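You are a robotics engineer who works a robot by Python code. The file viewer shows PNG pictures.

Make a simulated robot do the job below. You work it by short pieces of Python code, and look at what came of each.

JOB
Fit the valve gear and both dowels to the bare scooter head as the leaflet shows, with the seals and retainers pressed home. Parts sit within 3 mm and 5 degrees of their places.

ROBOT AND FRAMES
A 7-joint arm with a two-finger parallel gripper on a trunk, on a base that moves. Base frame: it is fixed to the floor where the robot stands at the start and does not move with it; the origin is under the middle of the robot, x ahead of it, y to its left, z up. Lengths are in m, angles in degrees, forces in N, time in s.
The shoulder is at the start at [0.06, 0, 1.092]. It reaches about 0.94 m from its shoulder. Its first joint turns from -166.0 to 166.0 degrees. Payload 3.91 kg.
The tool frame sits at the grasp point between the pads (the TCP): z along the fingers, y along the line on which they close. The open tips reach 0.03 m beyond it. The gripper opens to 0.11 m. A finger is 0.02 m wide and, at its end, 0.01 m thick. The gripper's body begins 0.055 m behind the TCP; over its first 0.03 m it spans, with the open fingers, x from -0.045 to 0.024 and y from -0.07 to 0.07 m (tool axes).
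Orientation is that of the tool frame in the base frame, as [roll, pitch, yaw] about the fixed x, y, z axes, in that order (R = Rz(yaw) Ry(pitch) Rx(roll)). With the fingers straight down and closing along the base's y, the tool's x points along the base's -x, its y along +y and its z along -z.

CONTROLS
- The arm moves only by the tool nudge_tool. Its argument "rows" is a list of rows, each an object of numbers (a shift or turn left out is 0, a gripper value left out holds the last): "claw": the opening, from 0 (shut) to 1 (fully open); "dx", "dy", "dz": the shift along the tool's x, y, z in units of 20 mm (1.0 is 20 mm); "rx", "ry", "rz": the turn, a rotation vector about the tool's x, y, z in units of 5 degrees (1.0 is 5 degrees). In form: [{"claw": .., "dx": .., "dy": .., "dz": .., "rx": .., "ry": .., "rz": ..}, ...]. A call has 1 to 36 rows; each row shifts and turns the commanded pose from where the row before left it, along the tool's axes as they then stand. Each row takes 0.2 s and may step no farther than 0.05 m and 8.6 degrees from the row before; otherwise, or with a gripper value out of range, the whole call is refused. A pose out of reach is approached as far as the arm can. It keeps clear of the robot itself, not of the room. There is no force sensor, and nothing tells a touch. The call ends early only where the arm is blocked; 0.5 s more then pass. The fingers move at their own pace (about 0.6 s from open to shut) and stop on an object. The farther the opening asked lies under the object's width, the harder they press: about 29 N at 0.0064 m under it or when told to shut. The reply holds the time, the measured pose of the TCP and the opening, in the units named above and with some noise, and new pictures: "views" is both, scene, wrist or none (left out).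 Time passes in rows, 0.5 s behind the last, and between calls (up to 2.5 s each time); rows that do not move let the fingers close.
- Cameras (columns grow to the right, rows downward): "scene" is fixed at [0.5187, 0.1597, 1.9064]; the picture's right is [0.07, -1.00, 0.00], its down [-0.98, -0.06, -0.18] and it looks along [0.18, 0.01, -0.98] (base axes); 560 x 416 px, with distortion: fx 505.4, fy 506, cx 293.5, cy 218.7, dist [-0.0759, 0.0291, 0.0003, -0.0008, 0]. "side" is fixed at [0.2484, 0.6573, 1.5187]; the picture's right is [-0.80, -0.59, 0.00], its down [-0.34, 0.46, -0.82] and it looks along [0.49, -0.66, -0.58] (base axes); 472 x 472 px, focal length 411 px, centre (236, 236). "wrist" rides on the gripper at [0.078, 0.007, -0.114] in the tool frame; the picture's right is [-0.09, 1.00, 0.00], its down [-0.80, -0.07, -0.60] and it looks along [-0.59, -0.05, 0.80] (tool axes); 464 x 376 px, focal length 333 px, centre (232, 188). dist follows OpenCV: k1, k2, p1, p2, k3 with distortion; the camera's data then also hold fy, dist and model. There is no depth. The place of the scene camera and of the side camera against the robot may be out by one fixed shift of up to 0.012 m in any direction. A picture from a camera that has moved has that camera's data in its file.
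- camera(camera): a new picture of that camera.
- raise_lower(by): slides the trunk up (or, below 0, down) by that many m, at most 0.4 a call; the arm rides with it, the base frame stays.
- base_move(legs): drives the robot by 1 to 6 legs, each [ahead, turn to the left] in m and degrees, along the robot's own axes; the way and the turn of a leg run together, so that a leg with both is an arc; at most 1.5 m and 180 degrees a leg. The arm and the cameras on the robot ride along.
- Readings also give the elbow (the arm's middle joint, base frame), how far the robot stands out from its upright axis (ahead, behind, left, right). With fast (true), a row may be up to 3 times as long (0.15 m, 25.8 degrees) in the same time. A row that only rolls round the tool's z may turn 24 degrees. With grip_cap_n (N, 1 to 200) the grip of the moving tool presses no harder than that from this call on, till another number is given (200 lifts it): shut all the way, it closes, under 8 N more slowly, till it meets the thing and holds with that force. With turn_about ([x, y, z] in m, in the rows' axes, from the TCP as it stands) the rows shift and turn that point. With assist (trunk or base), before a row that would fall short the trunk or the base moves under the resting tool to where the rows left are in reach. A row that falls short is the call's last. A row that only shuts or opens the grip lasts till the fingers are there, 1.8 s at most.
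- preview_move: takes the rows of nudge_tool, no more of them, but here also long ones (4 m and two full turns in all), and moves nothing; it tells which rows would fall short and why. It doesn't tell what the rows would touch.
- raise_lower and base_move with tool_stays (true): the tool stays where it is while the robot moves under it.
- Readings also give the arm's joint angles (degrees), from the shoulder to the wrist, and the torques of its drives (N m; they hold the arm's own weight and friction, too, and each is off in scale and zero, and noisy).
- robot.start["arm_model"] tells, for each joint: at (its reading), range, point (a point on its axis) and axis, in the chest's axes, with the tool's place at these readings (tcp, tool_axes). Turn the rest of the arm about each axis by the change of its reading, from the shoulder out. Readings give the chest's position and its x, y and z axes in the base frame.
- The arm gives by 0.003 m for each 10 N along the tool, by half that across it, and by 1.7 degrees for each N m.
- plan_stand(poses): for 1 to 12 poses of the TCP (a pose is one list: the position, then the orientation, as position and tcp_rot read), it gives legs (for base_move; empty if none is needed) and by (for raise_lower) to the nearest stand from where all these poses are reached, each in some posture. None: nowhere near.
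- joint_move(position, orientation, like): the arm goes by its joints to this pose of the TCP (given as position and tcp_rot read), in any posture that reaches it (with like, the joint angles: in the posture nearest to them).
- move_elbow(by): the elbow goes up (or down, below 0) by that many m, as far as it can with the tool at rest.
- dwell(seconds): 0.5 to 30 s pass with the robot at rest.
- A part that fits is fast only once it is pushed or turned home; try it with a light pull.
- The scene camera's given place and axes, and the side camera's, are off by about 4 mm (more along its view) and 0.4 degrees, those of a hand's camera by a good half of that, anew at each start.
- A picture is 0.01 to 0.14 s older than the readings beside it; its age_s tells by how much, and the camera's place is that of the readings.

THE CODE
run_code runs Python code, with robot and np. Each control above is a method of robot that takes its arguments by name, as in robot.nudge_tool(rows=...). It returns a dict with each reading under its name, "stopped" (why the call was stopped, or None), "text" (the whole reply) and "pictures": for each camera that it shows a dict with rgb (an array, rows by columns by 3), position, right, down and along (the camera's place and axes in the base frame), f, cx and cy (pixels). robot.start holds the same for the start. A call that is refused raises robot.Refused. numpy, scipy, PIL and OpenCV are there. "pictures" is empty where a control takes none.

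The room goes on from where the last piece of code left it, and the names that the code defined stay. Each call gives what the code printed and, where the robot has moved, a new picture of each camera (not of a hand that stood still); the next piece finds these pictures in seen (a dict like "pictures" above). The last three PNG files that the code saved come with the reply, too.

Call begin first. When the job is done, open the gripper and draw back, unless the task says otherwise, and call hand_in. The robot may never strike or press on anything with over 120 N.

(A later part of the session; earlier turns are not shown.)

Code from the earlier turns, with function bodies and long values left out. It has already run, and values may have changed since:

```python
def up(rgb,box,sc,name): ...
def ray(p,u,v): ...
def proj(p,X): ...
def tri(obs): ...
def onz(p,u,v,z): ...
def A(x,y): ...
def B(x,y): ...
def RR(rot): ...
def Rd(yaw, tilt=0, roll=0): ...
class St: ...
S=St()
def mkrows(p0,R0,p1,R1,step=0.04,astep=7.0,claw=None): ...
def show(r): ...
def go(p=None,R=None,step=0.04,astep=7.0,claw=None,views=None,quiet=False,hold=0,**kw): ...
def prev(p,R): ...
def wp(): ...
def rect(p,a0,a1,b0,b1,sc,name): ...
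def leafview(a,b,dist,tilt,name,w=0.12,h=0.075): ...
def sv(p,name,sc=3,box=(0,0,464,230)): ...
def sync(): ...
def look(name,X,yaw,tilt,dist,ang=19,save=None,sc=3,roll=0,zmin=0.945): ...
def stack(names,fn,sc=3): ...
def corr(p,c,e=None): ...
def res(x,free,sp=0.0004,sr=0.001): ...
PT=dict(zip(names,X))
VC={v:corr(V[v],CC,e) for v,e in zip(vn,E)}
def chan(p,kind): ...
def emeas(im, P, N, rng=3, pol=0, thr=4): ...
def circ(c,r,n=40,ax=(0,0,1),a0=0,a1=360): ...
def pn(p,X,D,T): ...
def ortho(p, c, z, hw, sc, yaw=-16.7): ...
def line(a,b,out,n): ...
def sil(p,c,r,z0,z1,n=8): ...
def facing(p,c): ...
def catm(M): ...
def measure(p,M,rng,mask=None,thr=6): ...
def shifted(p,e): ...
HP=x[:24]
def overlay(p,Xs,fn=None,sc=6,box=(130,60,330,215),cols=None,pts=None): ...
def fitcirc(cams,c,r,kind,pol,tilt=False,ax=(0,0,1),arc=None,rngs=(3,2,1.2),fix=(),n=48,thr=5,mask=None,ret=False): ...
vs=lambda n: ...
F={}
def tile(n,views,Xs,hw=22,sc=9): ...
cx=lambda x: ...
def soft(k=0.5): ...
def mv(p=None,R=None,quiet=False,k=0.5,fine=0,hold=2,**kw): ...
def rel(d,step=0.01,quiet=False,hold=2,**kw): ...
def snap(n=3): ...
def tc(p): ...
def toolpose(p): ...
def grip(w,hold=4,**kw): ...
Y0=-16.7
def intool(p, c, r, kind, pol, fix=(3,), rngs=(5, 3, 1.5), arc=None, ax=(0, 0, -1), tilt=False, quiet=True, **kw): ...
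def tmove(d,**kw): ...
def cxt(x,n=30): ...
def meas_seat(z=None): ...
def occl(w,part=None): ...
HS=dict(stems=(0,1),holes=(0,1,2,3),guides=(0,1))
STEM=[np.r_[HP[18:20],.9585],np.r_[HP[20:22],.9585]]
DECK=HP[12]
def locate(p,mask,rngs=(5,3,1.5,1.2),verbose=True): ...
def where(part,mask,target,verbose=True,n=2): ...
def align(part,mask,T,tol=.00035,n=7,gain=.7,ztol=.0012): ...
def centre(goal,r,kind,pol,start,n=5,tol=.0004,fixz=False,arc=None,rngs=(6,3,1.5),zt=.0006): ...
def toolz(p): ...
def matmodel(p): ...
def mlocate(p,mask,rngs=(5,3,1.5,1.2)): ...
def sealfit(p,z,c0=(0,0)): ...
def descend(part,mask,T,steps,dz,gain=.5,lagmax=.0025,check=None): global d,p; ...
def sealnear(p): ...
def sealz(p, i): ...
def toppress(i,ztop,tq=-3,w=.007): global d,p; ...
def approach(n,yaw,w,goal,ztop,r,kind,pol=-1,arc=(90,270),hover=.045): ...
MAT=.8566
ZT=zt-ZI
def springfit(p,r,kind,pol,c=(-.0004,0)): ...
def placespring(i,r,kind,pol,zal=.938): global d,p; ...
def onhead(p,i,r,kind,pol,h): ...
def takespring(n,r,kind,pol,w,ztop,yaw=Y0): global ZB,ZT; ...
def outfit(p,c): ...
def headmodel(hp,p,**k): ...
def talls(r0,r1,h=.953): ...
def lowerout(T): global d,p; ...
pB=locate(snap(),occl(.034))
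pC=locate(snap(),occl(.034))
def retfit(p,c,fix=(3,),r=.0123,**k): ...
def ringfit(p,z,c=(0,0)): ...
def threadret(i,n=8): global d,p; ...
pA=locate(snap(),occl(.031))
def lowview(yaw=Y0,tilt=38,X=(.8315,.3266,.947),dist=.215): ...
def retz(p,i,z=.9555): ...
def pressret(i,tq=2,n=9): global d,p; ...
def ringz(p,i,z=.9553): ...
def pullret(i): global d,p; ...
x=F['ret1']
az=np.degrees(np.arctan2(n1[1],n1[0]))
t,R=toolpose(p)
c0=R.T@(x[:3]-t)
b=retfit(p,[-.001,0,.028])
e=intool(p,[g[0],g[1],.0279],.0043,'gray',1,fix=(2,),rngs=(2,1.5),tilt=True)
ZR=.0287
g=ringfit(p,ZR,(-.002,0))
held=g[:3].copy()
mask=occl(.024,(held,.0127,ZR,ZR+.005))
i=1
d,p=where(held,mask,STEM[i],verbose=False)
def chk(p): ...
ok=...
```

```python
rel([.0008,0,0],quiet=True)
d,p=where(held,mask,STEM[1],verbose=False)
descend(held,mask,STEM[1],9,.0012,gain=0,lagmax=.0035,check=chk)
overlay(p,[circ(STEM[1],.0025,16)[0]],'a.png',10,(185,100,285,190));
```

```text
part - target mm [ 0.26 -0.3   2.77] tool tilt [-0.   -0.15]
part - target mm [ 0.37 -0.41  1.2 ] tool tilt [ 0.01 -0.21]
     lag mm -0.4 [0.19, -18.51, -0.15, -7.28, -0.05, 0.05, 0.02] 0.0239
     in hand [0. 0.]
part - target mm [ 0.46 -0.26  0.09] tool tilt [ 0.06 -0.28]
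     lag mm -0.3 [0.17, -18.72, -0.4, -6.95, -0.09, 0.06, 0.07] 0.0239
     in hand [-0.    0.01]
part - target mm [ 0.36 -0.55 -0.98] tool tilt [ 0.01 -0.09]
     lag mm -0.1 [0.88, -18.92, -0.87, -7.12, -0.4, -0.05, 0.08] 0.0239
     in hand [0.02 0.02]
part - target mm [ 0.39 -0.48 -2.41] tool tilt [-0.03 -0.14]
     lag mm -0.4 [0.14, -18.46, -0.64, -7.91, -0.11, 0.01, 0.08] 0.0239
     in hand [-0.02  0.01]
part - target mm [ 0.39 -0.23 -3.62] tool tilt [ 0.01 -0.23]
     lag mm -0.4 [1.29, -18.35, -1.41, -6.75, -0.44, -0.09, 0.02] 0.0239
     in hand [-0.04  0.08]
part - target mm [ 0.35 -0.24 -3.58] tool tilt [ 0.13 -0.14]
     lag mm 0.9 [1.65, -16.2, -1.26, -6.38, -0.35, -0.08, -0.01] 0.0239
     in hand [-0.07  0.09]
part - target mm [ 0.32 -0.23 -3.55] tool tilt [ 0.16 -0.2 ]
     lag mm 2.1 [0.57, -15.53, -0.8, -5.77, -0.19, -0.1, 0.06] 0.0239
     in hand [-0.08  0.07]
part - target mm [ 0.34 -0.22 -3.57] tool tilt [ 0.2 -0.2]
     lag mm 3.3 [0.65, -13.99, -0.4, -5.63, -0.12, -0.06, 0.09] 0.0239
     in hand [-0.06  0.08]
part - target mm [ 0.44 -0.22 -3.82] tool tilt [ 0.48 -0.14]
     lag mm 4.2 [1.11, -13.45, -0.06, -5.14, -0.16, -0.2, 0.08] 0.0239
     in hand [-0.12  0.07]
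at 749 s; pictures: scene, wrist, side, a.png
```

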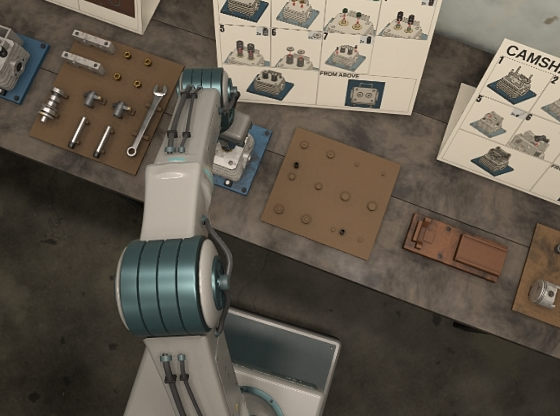

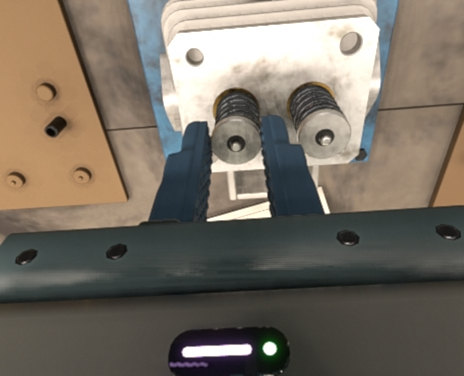

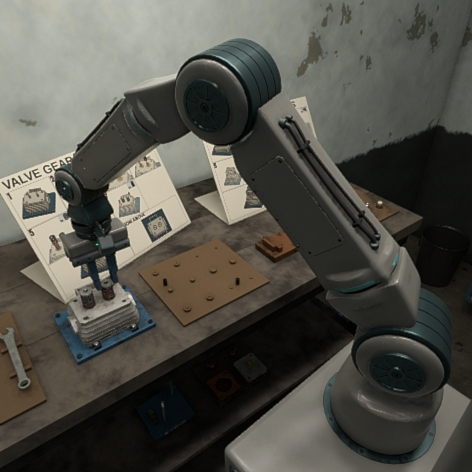

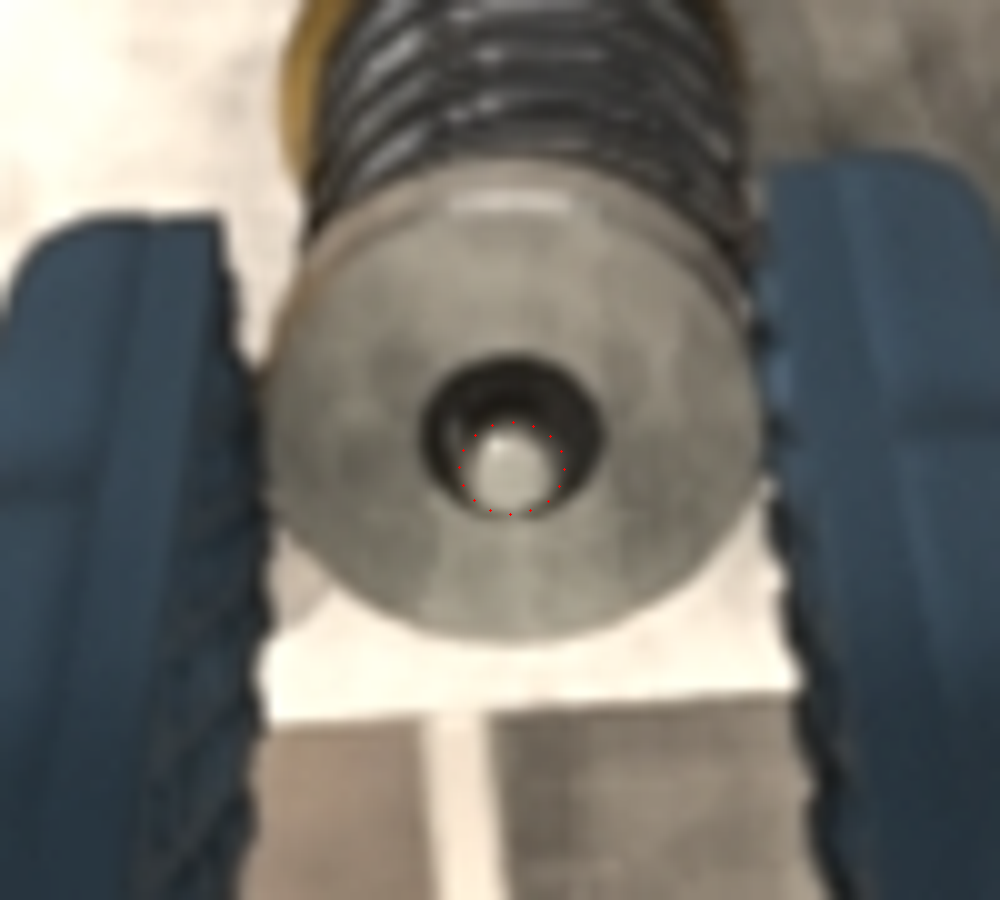

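```python
t=toolpose(p)[0];rel([0,0,t[2]-S.p[2]],step=.003)
grip(.031,grip_cap_n=200);rel([0,0,.016],step=.004);grip(.010)
TALL=[(STEM[0],.0115,DECK+.012,.956),(STEM[1],.0115,DECK+.012,.956)]
pressret(1,tq=1.5)
import shutil;shutil.copy('a.png','b.png')
print('ring',ringz(p,1),ringz(p,0))
pullret(1)
```

```text
t 749.5 pos [0.8237 0.3064 0.9849] err mm [ 0.  -0.6  1.5] rot err [-0.2 -0.3  0.1] open 0.0239 stop None
t 750.9 pos [0.8239 0.3067 0.9848] err mm [ 0.2 -0.3  1.4] rot err [ 0.  -0.2  0. ] open 0.0306 stop None
t 752.2 pos [0.8245 0.3069 0.9992] err mm [ 0.8 -0.1 -0.2] rot err [ 0.  -0.2  0. ] open 0.0306 stop None
t 753.6 pos [0.8246 0.3071 0.999 ] err mm [ 0.9  0.1 -0.4] rot err [ 0.  -0.2  0. ] open 0.0093 stop None
part - target mm [-1.06  0.21 11.28] tool tilt [ 0.14 -0.01]
t 754.8 pos [0.8243 0.3068 0.9965] err mm [-0.4 -0.   0.4] rot err [ 0.  -0.2  0. ] open 0.0093 stop None
part - target mm [ 0.1  -0.64  4.01] tool tilt [0.2  0.07]
part - target mm [0.07 0.56 1.01] tool tilt [ 0.17 -0.01]
  loc: n 175 med px 0.2 shift [0.4 0.4 0. ] [ 0.08 -0.02 -0.13]
part - target mm [0.07 0.57 5.01] tool tilt [ 0.17 -0.01]
part - target mm [0.23 0.67 3.66] tool tilt [ 0.21 -0.01]
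     lag mm 0.2 [-0.09, -18.85, -0.46, -7.5, -0.04, 0.07, 0.1] 0.0093
part - target mm [-0.57 -0.07  2.65] tool tilt [ 0.15 -0.07]
     lag mm 0.6 [-0.05, -18.23, -0.25, -7.23, -0.05, 0.04, 0.1] 0.0093
part - target mm [-0.48  0.97  0.91] tool tilt [0.19 0.  ]
     lag mm 0.4 [-0.07, -18.98, -0.43, -7.47, -0.03, 0.05, 0.07] 0.0093
part - target mm [-0.28  1.13 -0.31] tool tilt [ 0.21 -0.02]
     lag mm 0.7 [0.09, -18.72, -0.69, -7.66, -0.06, 0.05, 0.12] 0.0093
part - target mm [-0.35  1.15 -0.25] tool tilt [0.22 0.06]
     lag mm 2.6 [0.2, -16.56, -1.32, -6.04, -0.23, 0.0, 0.02] 0.0093
part - target mm [-0.33  1.07 -0.23] tool tilt [0.21 0.12]
     lag mm 5.1 [0.9, -12.32, -0.45, -4.31, -0.28, -0.16, 0.04] 0.0093
part - target mm [-0.31  1.04 -0.23] tool tilt [0.24 0.11]
     lag mm 7.6 [1.0, -11.17, -0.22, -3.11, -0.26, -0.24, 0.08] 0.0093
part - target mm [-0.33  1.05 -0.18] tool tilt [0.28 0.1 ]
     lag mm 10.1 [1.33, -9.2, -0.61, -1.97, -0.28, -0.25, 0.05] 0.0093
part - target mm [-0.3   1.04 -0.19] tool tilt [0.35 0.1 ]
     lag mm 12.6 [1.11, -5.23, -0.5, -0.41, -0.22, -0.39, 0.02] 0.0093
part - target mm [-0.32  1.03 -0.21] tool tilt [0.4  0.11]
     lag mm 15.1 [0.91, -4.39, -0.11, 0.7, -0.25, -0.44, 0.13] 0.0093
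part - target mm [-0.26  1.01 -0.27] tool tilt [0.46 0.1 ]
     lag mm 17.5 [0.99, -0.77, 0.07, 1.96, -0.31, -0.48, 0.06] 0.0093
part - target mm [-0.29  1.03 -0.26] tool tilt [0.56 0.03]
     lag mm 20.1 [0.93, 0.66, 0.03, 3.23, -0.23, -0.59, 0.11] 0.0093
part - target mm [-0.3   1.05 -0.23] tool tilt [0.59 0.02]
     lag mm 22.6 [0.93, 3.37, -0.36, 4.61, -0.26, -0.69, 0.0] 0.0093
check failed
ring 0.9551543272260579 0.9554890605031998
t 774.6 pos [0.8252 0.3073 0.992 ] err mm [0.5 0.  1.2] rot err [ 0.  -0.2  0. ] open 0.0093 stop None
t 776.0 pos [0.8252 0.3074 0.9922] err mm [0.5 0.1 1.4] rot err [ 0.  -0.2  0. ] open 0.0323 stop None
part - target mm [0.03 0.46 4.01] tool tilt [ 0.12 -0.  ]
t 777.4 pos [0.8256 0.3071 0.984 ] err mm [1.  0.3 0.4] rot err [ 0.  -0.2  0. ] open 0.0323 stop None
part - target mm [ 0.04  0.69 -0.93] tool tilt [ 0.22 -0.06]
part - target mm [ 0.29 -0.19  0.01] tool tilt [ 0.12 -0.06]
ring 0.9553469701448795
t 780.1 pos [0.825  0.3062 0.9843] err mm [ 0.4 -0.2  0.2] rot err [ 0.  -0.2  0. ] open 0.0284 stop None
t 782.1 pos [0.8243 0.3065 0.9843] err mm [-0.3  0.1  0.2] rot err [-0.2 -0.2 -0.1] open 0.0242 stop None
part - target mm [-0.36  0.25 -3.3 ] tool tilt [ 0.01 -0.06]
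   ring z 0.95546 [0.27, -18.78, -0.62, -8.03, -0.16, -0.22, 0.06] 0.0242
part - target mm [-0.36  0.26 -3.26] tool tilt [ 0.03 -0.07]
   ring z 0.95545 [0.36, -20.17, -0.37, -8.23, -0.09, -0.08, 0.11] 0.0242
part - target mm [-0.4   0.21 -3.27] tool tilt [ 0.08 -0.01]
   ring z 0.9554 [0.08, -19.96, -0.08, -8.56, -0.04, -0.13, 0.03] 0.0242
part - target mm [0.08 0.07 0.07] tool tilt [ 0.21 -0.1 ]
   ring z 0.95559 [-0.64, -17.75, 0.35, -6.81, 0.12, -0.11, 0.15] 0.0045
t 788.5 pos [0.8266 0.3065 0.9867] err mm [ 2.   0.1 -0.4] rot err [-0.2 -0.3 -0.1] open 0.0317 stop None
at 789 s; pictures: scene, wrist, side, b.png, a.png
```

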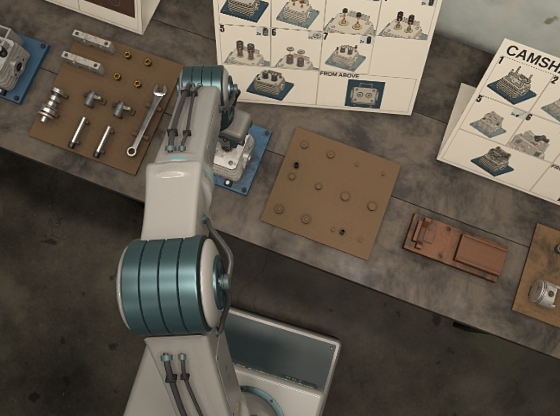

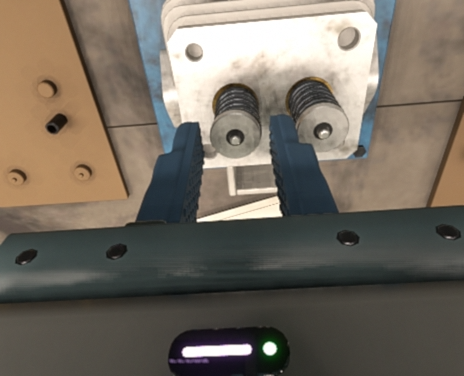

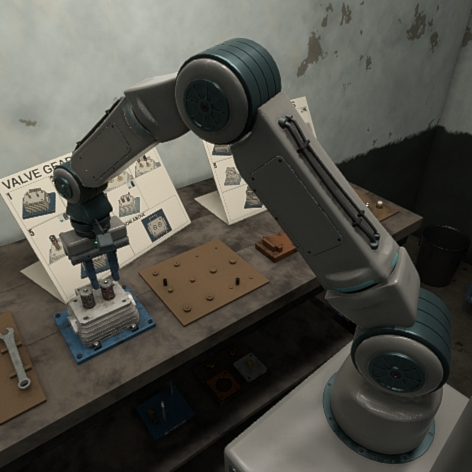

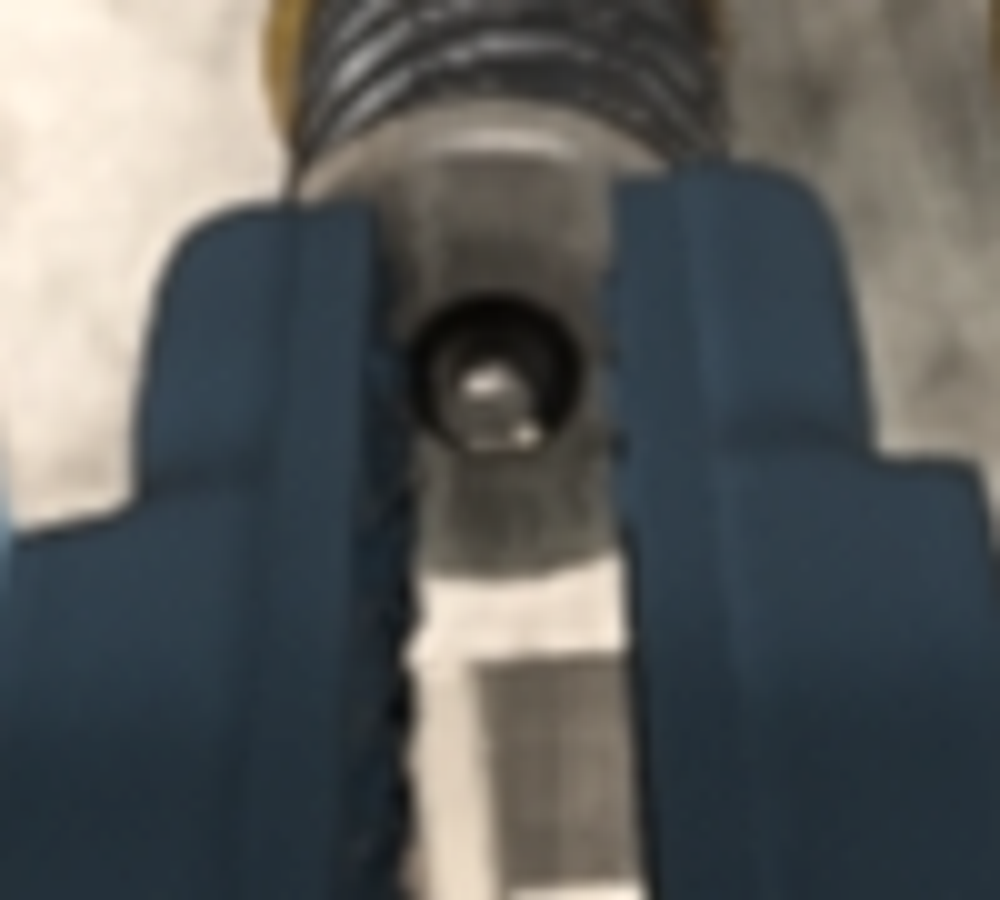

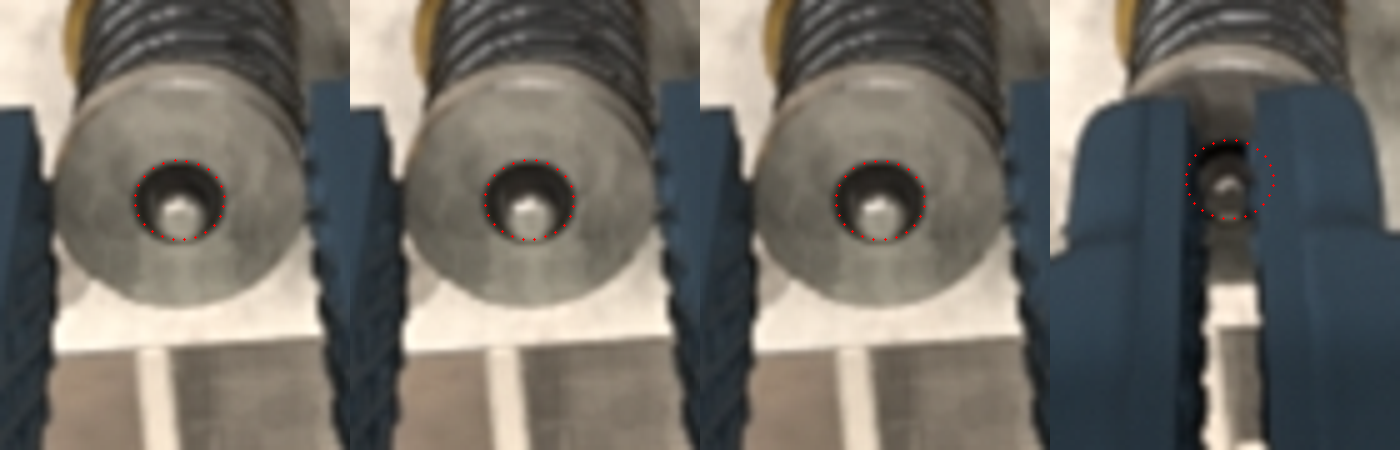

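```python
rel([0,0,.02],step=.005);rel([0,0,.03],step=.015)
HOLE=[np.r_[HP[0:2],DECK],np.r_[HP[4:6],DECK]]
for q in (pC,pA,pB,VC['h3'],VC['h5'],p):
    for h in HOLE:
        try:print(round((DECK-fitcirc([q],h-[0,0,.006],.0055,'gray',-1,arc=(140,220),fix=(0,1,3),rngs=(2.5,1.5),ret=True)[2])*1000,1),end=' ')
        except Exception as e:print('-',end=' ')
print()
for n in('dow1','dow2'):
    F[n]=fitcirc(vs(n),PT[n],.005,'neutral',-1,arc=(100,260),rngs=(2,1.5));fitcirc(vs(n),np.r_[PT[n][:2],MAT],.005,'gray',1,arc=(-70,70),rngs=(2,1.5),fix=(3,))
mv([.8091,.1659,1.02],Rd(Y0),claw=.024/.11);mv([.8091,.1659,.916],step=.03)
ZD=.8735
def dowfit(p,zt,c=(0,0),L=.0169):
    a=intool(p,[c[0],c[1],zt],.005,'neutral',-1,fix=(2,3),rngs=(4,2,1.5),arc=(100,260))
    b=intool(p,[a[0],a[1],zt+L-.0005],.005,'gray',1,fix=(2,3),rngs=(3,1.5),arc=(-75,75));print('top',np.round(a[:4]*1000,2),'bottom',np.round(b[:4]*1000,2));return a,b
p=snap();a,b=dowfit(p,toolz(p)-ZD)
overlay(tc(p),[cxt(a,16),cxt(b,16)],'a.png',10,(185,80,285,170));
```

```text
t 789.8 pos [0.8262 0.3066 1.0076] err mm [1.6 0.2 0.5] rot err [-0.2 -0.3 -0.1] open 0.0317 stop None
t 790.7 pos [0.8258 0.3059 1.0376] err mm [ 1.2 -0.5  0.5] rot err [-0.2 -0.3 -0.1] open 0.0317 stop None
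7.6 8.3 8.0 8.0 9.8 8.6 8.1 7.6 7.7 8.5 7.6 6.0 
c [808.68 165.91 876.46] r 4.31 tilt [0. 0.] med px 0.32 279
c [809.04 165.87 858.61] r 5.0 tilt [0. 0.] med px 0.14 336
c [673.93  61.22 876.33] r 3.88 tilt [0. 0.] med px 0.36 124
c [673.99  61.29 858.98] r 5.0 tilt [0. 0.] med px 0.13 144
t 792.3 pos [0.8057 0.1649 1.0205] err mm [-3.4 -1.   0.5] rot err [-0.2 -0.3 -0.1] open 0.024 stop None
t 793.7 pos [0.8093 0.1679 0.9168] err mm [0.2 2.  0.8] rot err [ 0.1 -0.   0. ] open 0.024 stop None
top [ 0.41 -2.1  43.22  5.  ] bottom [ 0.02 -2.74 59.62  5.  ]
at 794 s; pictures: scene, wrist, side, a.png
```

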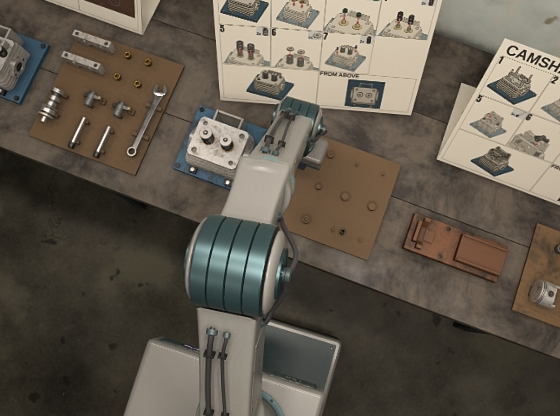

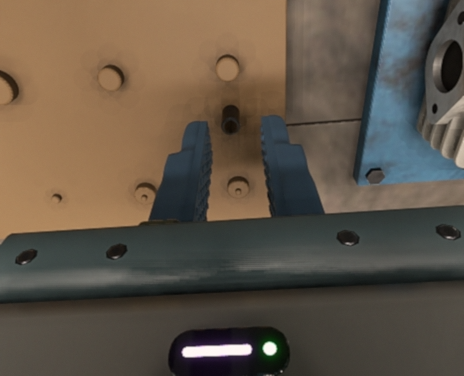

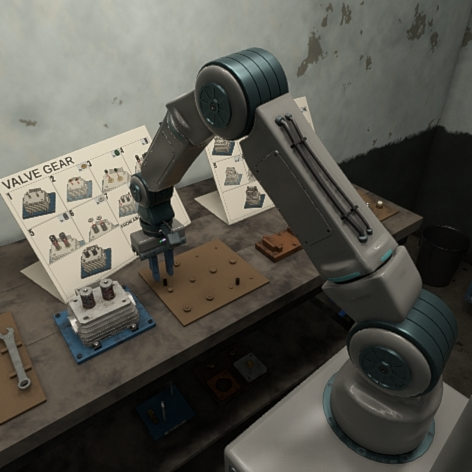

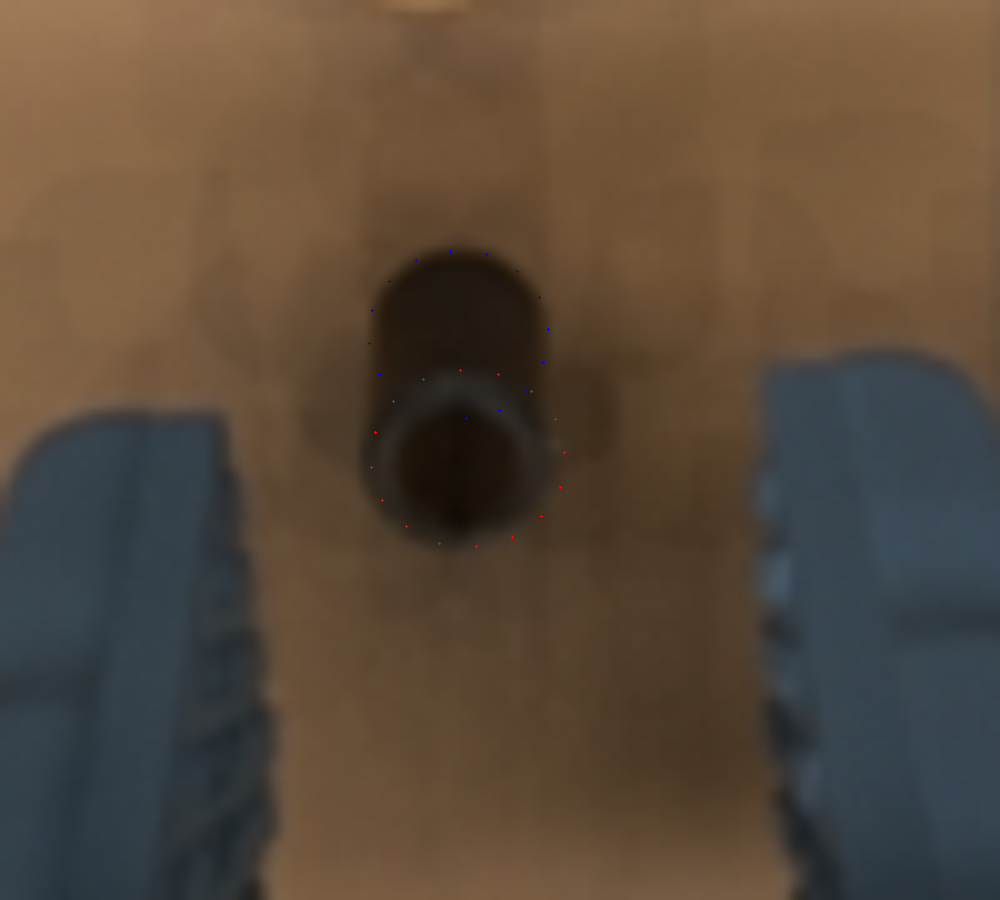

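```python
def dowfit(p,zt,c=(0,0),L=.0165):
    b=intool(p,[c[0],c[1],zt+L-.0005],.005,'gray',1,fix=(2,3),rngs=(6,3,1.5),arc=(-80,80))
    a=intool(p,[b[0],b[1],zt],.005,'gray',1,fix=(2,3),rngs=(1.8,1.2),arc=(100,260))
    print('top',np.round(a[:4]*1000,2),'bottom',np.round(b[:4]*1000,2));return a,b
def takedowel():
    global ZT
    zs=[]
    for k in range(5):
        p=snap(2);zs.append(toolz(p)-S.p[2]);z=S.p[2]+np.mean(zs)-ZD
        a,b=dowfit(p,z);e=np.array([b[0]+.0005,b[1],z-.0262])
        if k and np.linalg.norm(e[:2])<.0005 or k==4:break
        if k==0:
            tmove([e[0],e[1],e[2]-.009],step=.005,quiet=True);zs=[]
        else: tmove(e*[.7,.7,1],step=.004,quiet=True)
    if abs(e[2])>.001:
        tmove([0,0,e[2]],step=.004,quiet=True);p=snap(2);zs.append(toolz(p)-S.p[2]);z=S.p[2]+np.mean(zs)-ZD;a,b=dowfit(p,z)
    overlay(tc(p),[cxt(a,16),cxt(b,16)],'b.png',10,(185,100,285,190))
    assert np.linalg.norm(b[:2]-[-.0005,0])<.0015
    grip(.014,hold=2);grip(0.0,grip_cap_n=12,hold=5);grip(0.0,grip_cap_n=200,hold=2)
    p=snap(2);ZT=(z+toolz(p)-ZD)/2;print('ZT',ZT,z)
    rel([0,0,.012],step=.004);rel([0,0,.04],step=.02);rel([0,0,.08],step=.03)
takedowel()
mv([*HOLE[0][:2],1.02],Rd(Y0));mv([*HOLE[0][:2],.99],step=.015)
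p=snap();a,b=dowfit(p,ZT)
held=np.r_[(a[:2]+b[:2])/2,ZT+.0165];mask=occl(.010,(held,.0055,ZT,ZT+.017))
d,p=where(held,mask,HOLE[0])
overlay(tc(p),[cxt(a,16),cxt(b,16)],'a.png',10,(185,80,285,170));overlay(p,[p['used']],'c.png',4,(30,0,380,220));
```

```text
top [ 0.44 -2.88 43.32  5.  ] bottom [ 0.15 -2.79 59.32  5.  ]
top [ 1.55  0.94 34.56  5.  ] bottom [ 0.61  0.91 50.56  5.  ]
top [ 0.55  0.5  26.55  5.  ] bottom [-0.08  1.12 42.55  5.  ]
top [ 0.65 -0.21 26.21  5.  ] bottom [-0.24  0.08 42.21  5.  ]
t 799.9 pos [0.8082 0.1658 0.8999] err mm [1.1 0.7 0.7] rot err [ 0.1 -0.  -0.2] open 0.0136 stop None
t 801.5 pos [0.8083 0.1659 0.8998] err mm [1.2 0.8 0.6] rot err [ 0.1 -0.  -0.2] open 0.0093 stop None
t 802.2 pos [0.8082 0.1659 0.8998] err mm [1.1 0.8 0.6] rot err [ 0.1 -0.  -0.2] open 0.0089 stop None
ZT 0.026119438075479395 0.026206643320093925
t 803.9 pos [0.807  0.1653 0.9108] err mm [-0.1  0.2 -0.4] rot err [ 0.1 -0.  -0.2] open 0.0089 stop None
t 804.9 pos [0.8085 0.1668 0.95  ] err mm [ 1.4  1.7 -1.2] rot err [ 0.1 -0.  -0.2] open 0.0089 stop None
t 806.0 pos [0.8087 0.167  1.0308] err mm [ 1.6  1.9 -0.4] rot err [ 0.1 -0.  -0.2] open 0.0089 stop None
t 808.0 pos [0.8137 0.3741 1.0199] err mm [ 0.7  0.  -0.1] rot err [ 0.1 -0.  -0.2] open 0.0089 stop None
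t 808.9 pos [0.8129 0.3735 0.9902] err mm [-0.1 -0.6  0.2] rot err [ 0.1 -0.  -0.2] open 0.0089 stop None
top [ 0.1  -0.03 26.12  5.  ] bottom [-0.37 -0.16 42.12  5.  ]
  loc: n 150 med px 0.09 shift [-0.4  0.6 -0.8] [ 0.03 -0.09  0.09]
part - target mm [ 0.03  0.22 29.94] tool tilt [0.13 0.1 ]
at 810 s; pictures: scene, wrist, side, b.png, a.png, c.png
```

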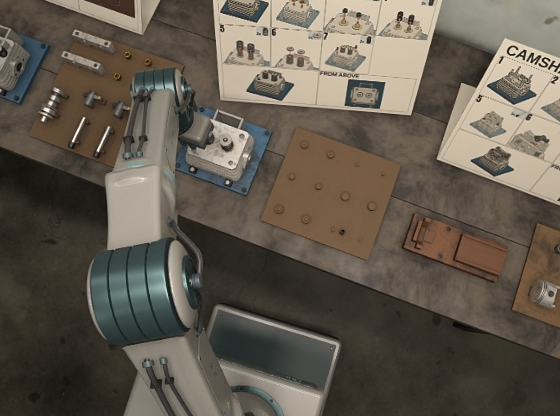

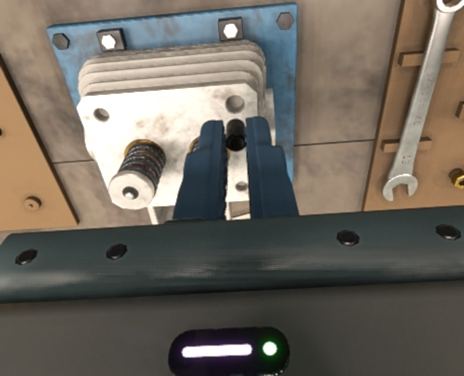

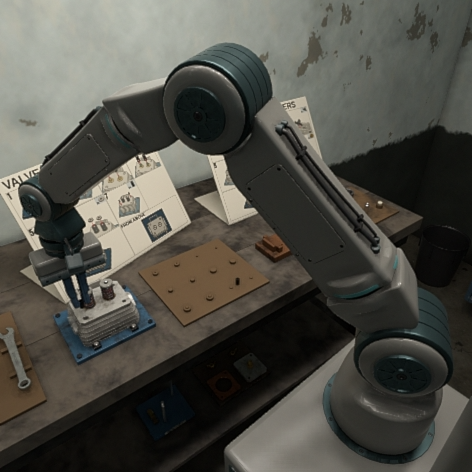

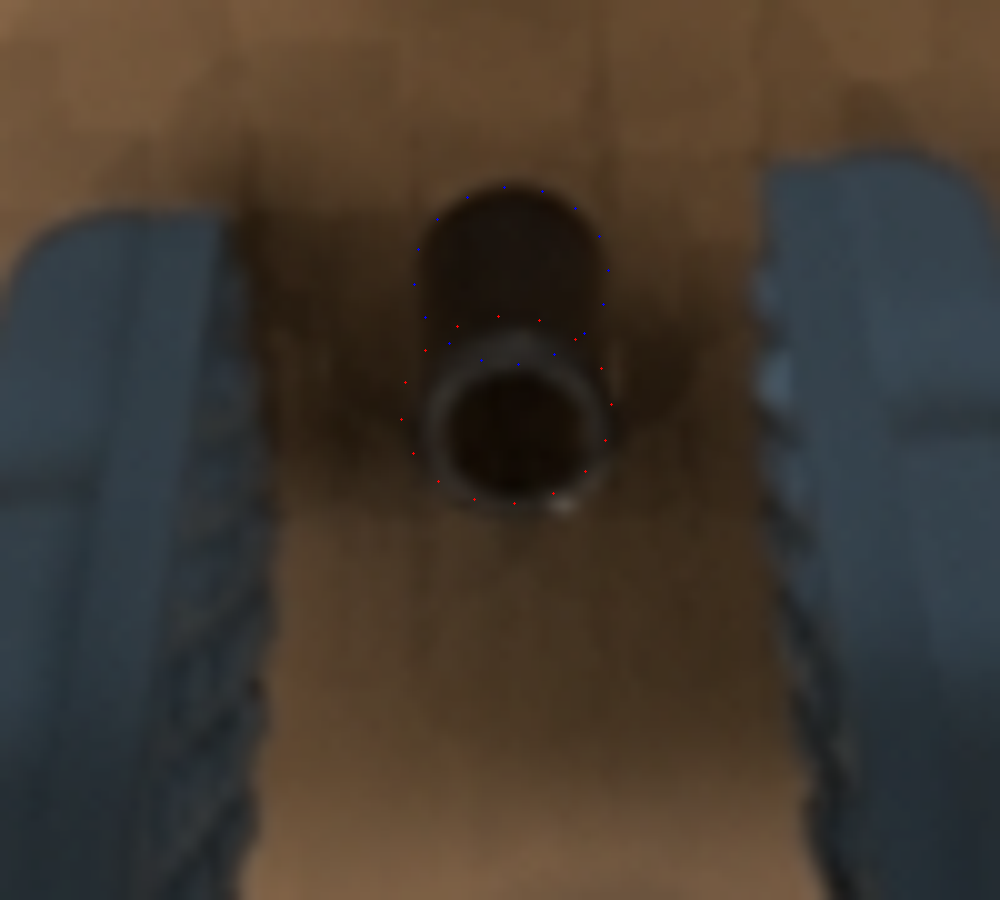

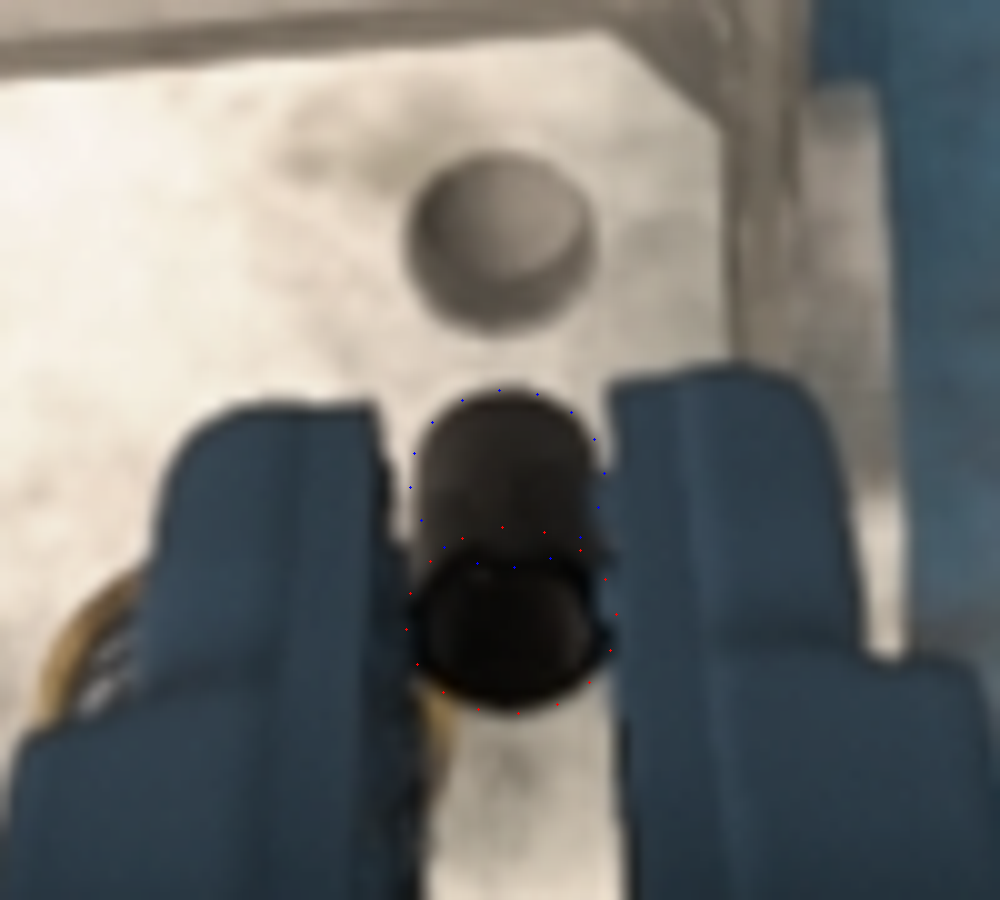

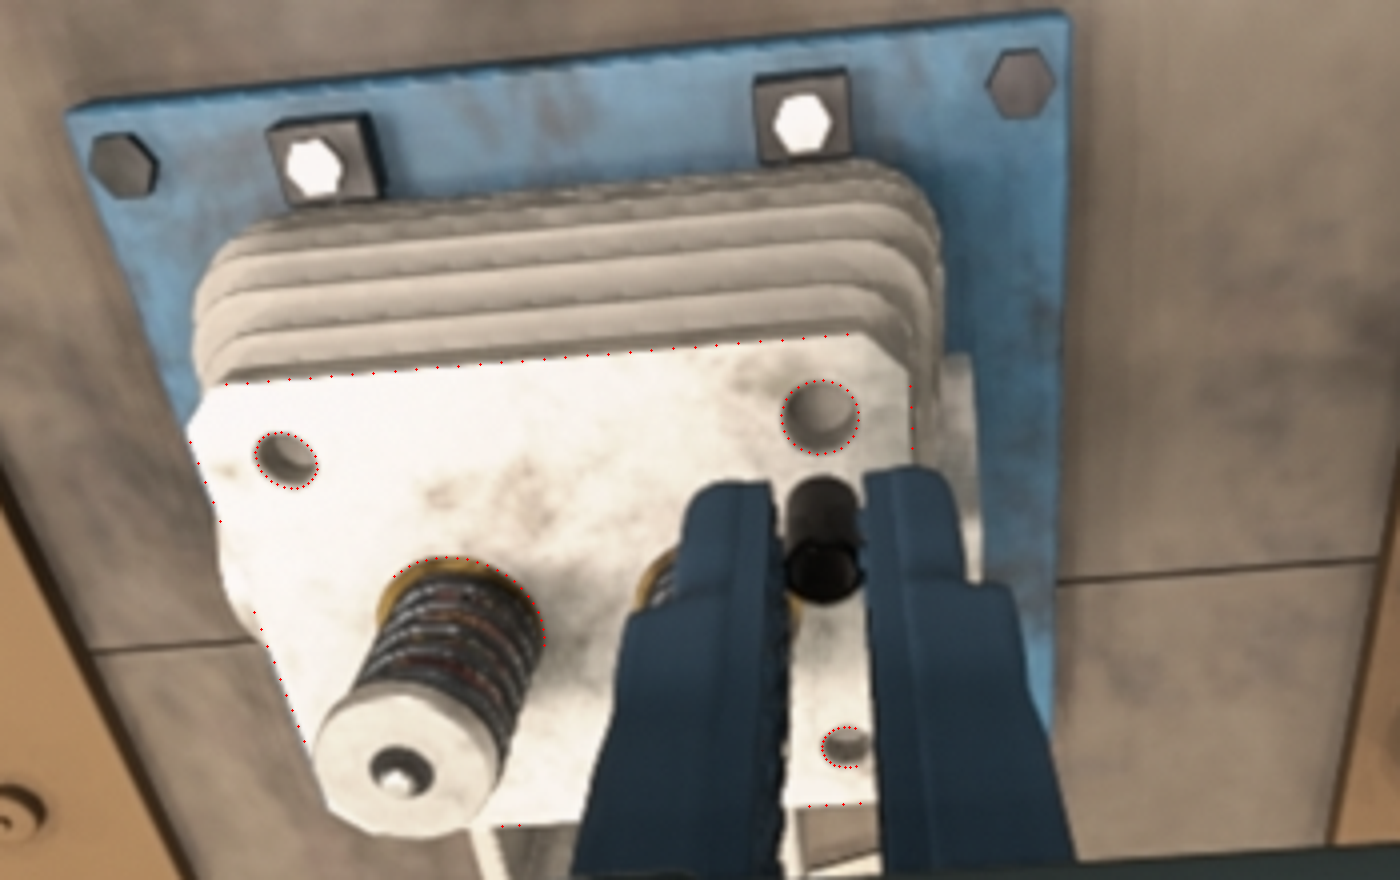

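```python
def insertdowel(H):
    global d,p
    d,p=where(held,mask,H,verbose=False);rel([-d[0],-d[1],-d[2]+.009],step=.008)
    d,p=where(held,mask,H,verbose=False);rel([-d[0]*.7,-d[1]*.7,-d[2]+.0025],step=.004)
    d,p=align(held,mask,H+[0,0,.002],tol=.00035,n=6,gain=.55)
    d,p=where(held,mask,H,verbose=False)
    overlay(p,[circ(H,.0055,24)[0]],'b.png',10,(185,90,285,180))
    ok=descend(held,mask,H,3,.0012,gain=.5,lagmax=.0022)
    if ok: ok=descend(held,mask,H,9,.0012,gain=0,lagmax=.003)
    overlay(p,[circ(H,.0055,24)[0]],'a.png',10,(185,100,285,190))
insertdowel(HOLE[0])
```

```text
part - target mm [-0.01  0.24 29.96] tool tilt [0.1 0.1]
t 811.5 pos [0.8121 0.372  0.9694] err mm [-0.9 -1.8  0.4] rot err [ 0.1 -0.  -0.2] open 0.0089 stop None
part - target mm [ 0.11 -0.62  8.21] tool tilt [0.37 0.04]
t 812.9 pos [0.8124 0.374  0.9634] err mm [-0.6 -0.3  0.1] rot err [ 0.1 -0.  -0.2] open 0.0089 stop None
part - target mm [-0.74  0.81  0.83] tool tilt [0.07 0.14]
part - target mm [-0.12 -0.09 -0.24] tool tilt [0.35 0.05]
part - target mm [-0.14 -0.11  1.7 ] tool tilt [0.36 0.04]
part - target mm [-0.13  0.24  0.96] tool tilt [0.06 0.16]
     lag mm 0.5 [0.34, -19.24, 0.03, -7.25, -0.06, 0.04, 0.14] 0.0089
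part - target mm [ 0.02  0.43 -0.17] tool tilt [0.02 0.12]
     lag mm 0.5 [0.05, -18.45, 0.22, -7.07, -0.07, 0.15, 0.03] 0.0089
part - target mm [ 0.13 -0.46 -0.38] tool tilt [0.02 0.1 ]
     lag mm 1.5 [-0.17, -19.18, -0.02, -6.4, -0.03, 0.12, 0.09] 0.0089
part - target mm [ 0.25 -0.23 -2.46] tool tilt [0.13 0.15]
     lag mm -0.9 [-0.04, -19.2, -0.1, -7.52, -0.06, 0.05, 0.07] 0.0089
part - target mm [ 0.26 -0.02 -3.43] tool tilt [0.02 0.19]
     lag mm -0.7 [-0.12, -18.86, -0.33, -7.37, -0.02, 0.09, 0.09] 0.0089
part - target mm [-0.24  0.   -4.67] tool tilt [0.17 0.15]
     lag mm -0.7 [-0.07, -18.51, 0.03, -6.4, -0.04, 0.4, 0.06] 0.0089
part - target mm [-0.13  0.06 -6.  ] tool tilt [0.27 0.11]
     lag mm -0.8 [0.17, -19.15, -0.63, -7.03, 0.03, 0.08, 0.07] 0.0089
part - target mm [ 0.    0.15 -7.29] tool tilt [0.1  0.14]
     lag mm -0.9 [0.25, -18.59, -0.32, -7.22, -0.03, 0.09, 0.08] 0.0089
part - target mm [ 0.09 -0.27 -7.35] tool tilt [0.01 0.19]
     lag mm 0.2 [0.52, -17.65, -0.41, -6.15, -0.15, 0.11, 0.07] 0.0089
part - target mm [ 0.06 -0.21 -7.23] tool tilt [0.02 0.17]
     lag mm 1.5 [0.63, -16.51, -0.39, -5.63, -0.1, -0.08, 0.03] 0.0089
part - target mm [ 0.1  -0.23 -7.3 ] tool tilt [0.05 0.15]
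     lag mm 2.7 [-0.18, -15.73, -0.08, -5.28, -0.02, -0.09, 0.04] 0.0089
part - target mm [ 0.09 -0.22 -7.29] tool tilt [0.08 0.15]
     lag mm 3.9 [0.25, -14.84, -0.56, -4.58, -0.11, -0.14, 0.06] 0.0089
at 830 s; pictures: scene, wrist, side, b.png, a.png
```

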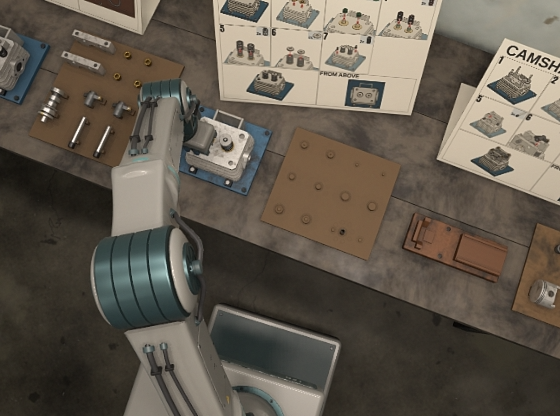

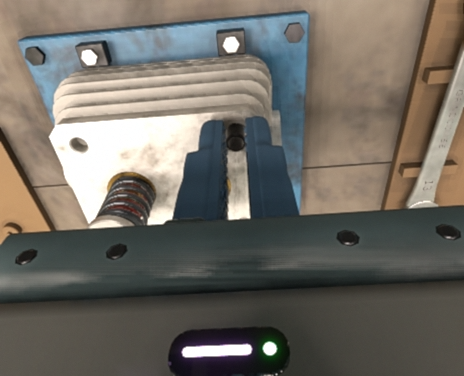

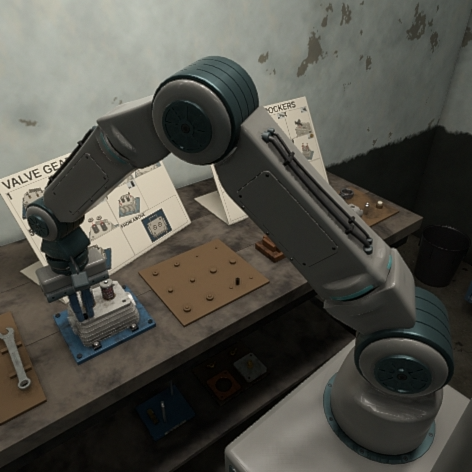

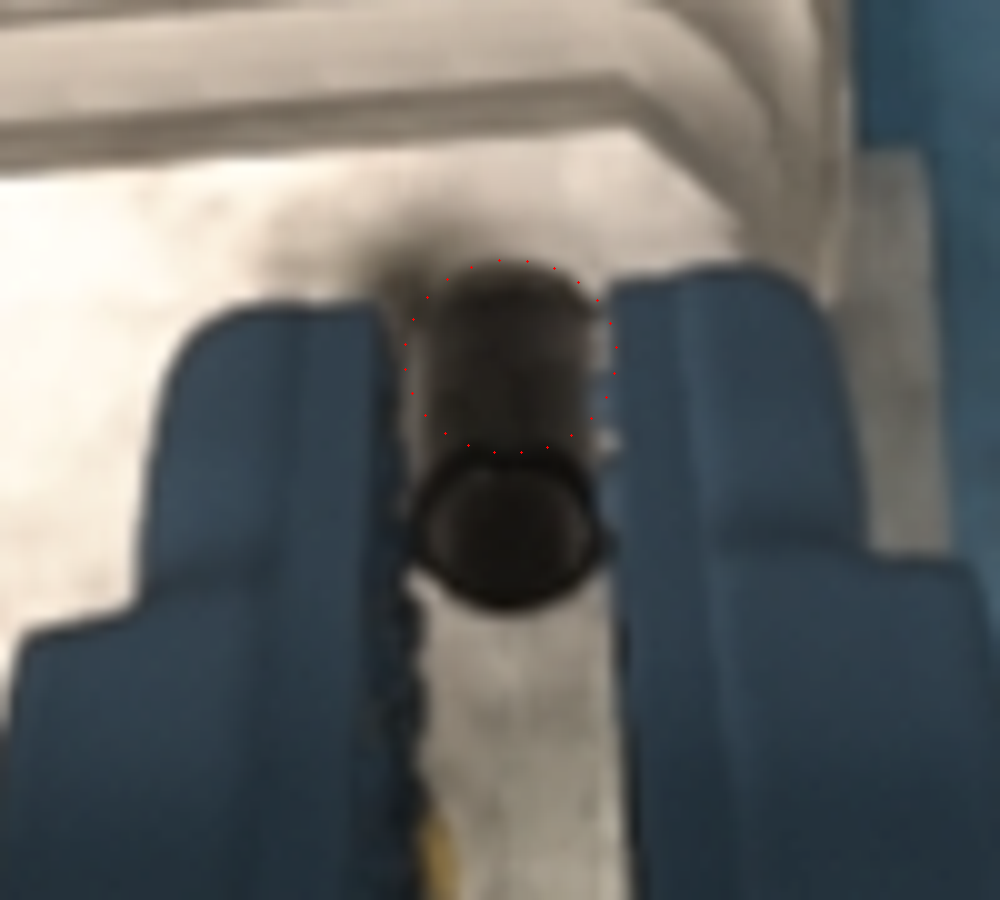

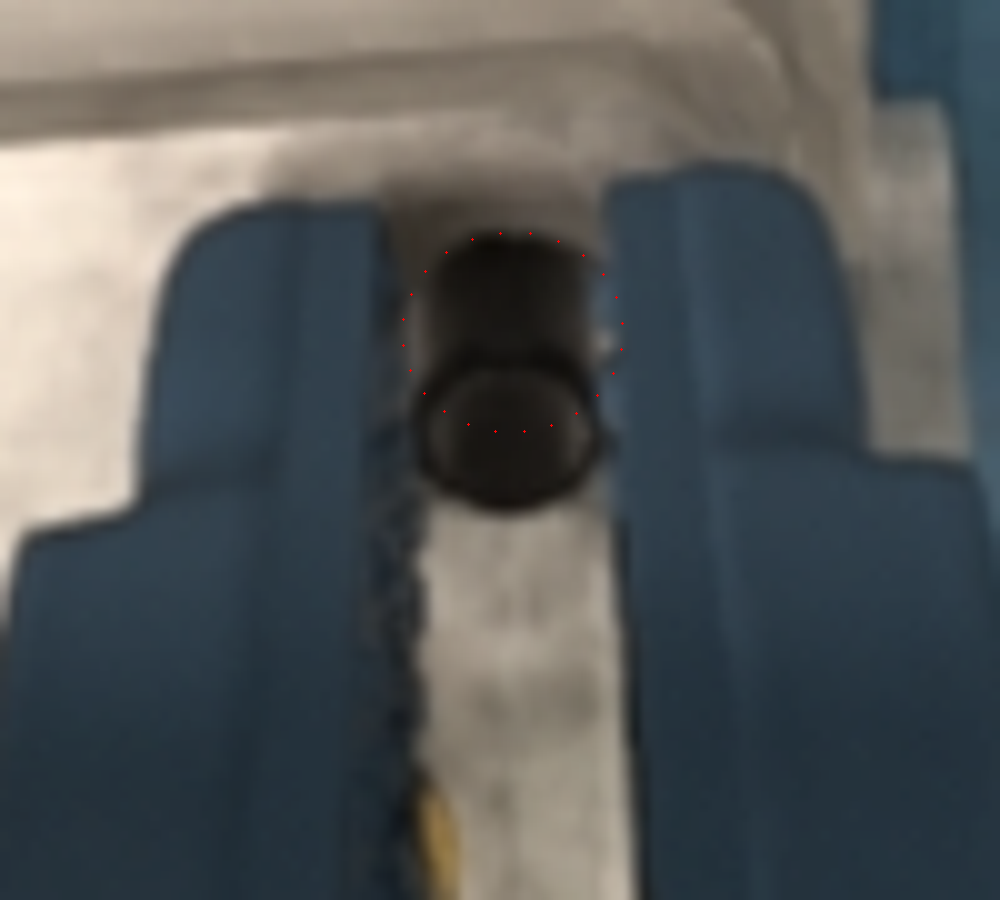

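```python
def finishdowel(H):
    global d,p
    descend(held,mask,H,2,.002,gain=0,lagmax=.01)
    t=toolpose(p)[0];rel([0,0,t[2]-S.p[2]-.0005],step=.003)
    grip(.018);rel([0,0,.015],step=.004);rel([0,0,.05],step=.012);rel([0,0,.025],step=.015)
finishdowel(HOLE[0])
HS['holes']=(1,2,3);TALL.append((HOLE[0],.005,DECK,DECK+.01))
pD1=locate(snap(),occl(.018))
def dowtop(cams,H,fix=(2,3)): return fitcirc(cams,H+[0,0,.0088],.0049,'gray',1,arc=(100,260),rngs=(2.5,1.5),fix=fix)
xt=dowtop([pD1],HOLE[0]);print(HOLE[0])
overlay(pD1,[cx(xt)],'a.png',6,(130,10,330,160));
```

```text
part - target mm [ 0.08 -0.15 -7.13] tool tilt [0.22 0.24]
     lag mm 2.2 [0.42, -12.26, 0.0, -3.73, -0.05, -0.21, 0.08] 0.0089
part - target mm [ 0.22 -0.21 -7.42] tool tilt [0.49 0.38]
     lag mm 3.9 [0.54, -10.8, -0.61, -1.96, -0.29, 0.31, 0.09] 0.0089
t 833.3 pos [0.8137 0.3743 0.9533] err mm [0.2 0.8 1.4] rot err [ 0.1 -0.1 -0.1] open 0.0089 stop None
t 834.9 pos [0.8131 0.372  0.9512] err mm [-0.4 -1.5 -0.7] rot err [ 0.1 -0.  -0.1] open 0.0181 stop None
t 836.3 pos [0.8118 0.3734 0.9674] err mm [-1.7 -0.1  0.5] rot err [ 0.1 -0.1 -0.1] open 0.0181 stop None
t 837.7 pos [0.8124 0.3741 1.0163] err mm [-1.1  0.6 -0.6] rot err [ 0.1 -0.1 -0.1] open 0.0181 stop None
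t 838.6 pos [0.813  0.3723 1.0437] err mm [-0.5 -1.2  1.8] rot err [ 0.1 -0.1 -0.1] open 0.0181 stop None
  loc: n 180 med px 0.18 shift [-0.5  0.1  0.2] [ 0.26  0.01 -0.01]
c [813.31 373.77 926.04] r 4.9 tilt [0. 0.] med px 0.09 48
[0.813  0.3741 0.9172]
at 839 s; pictures: scene, wrist, side, a.png
```

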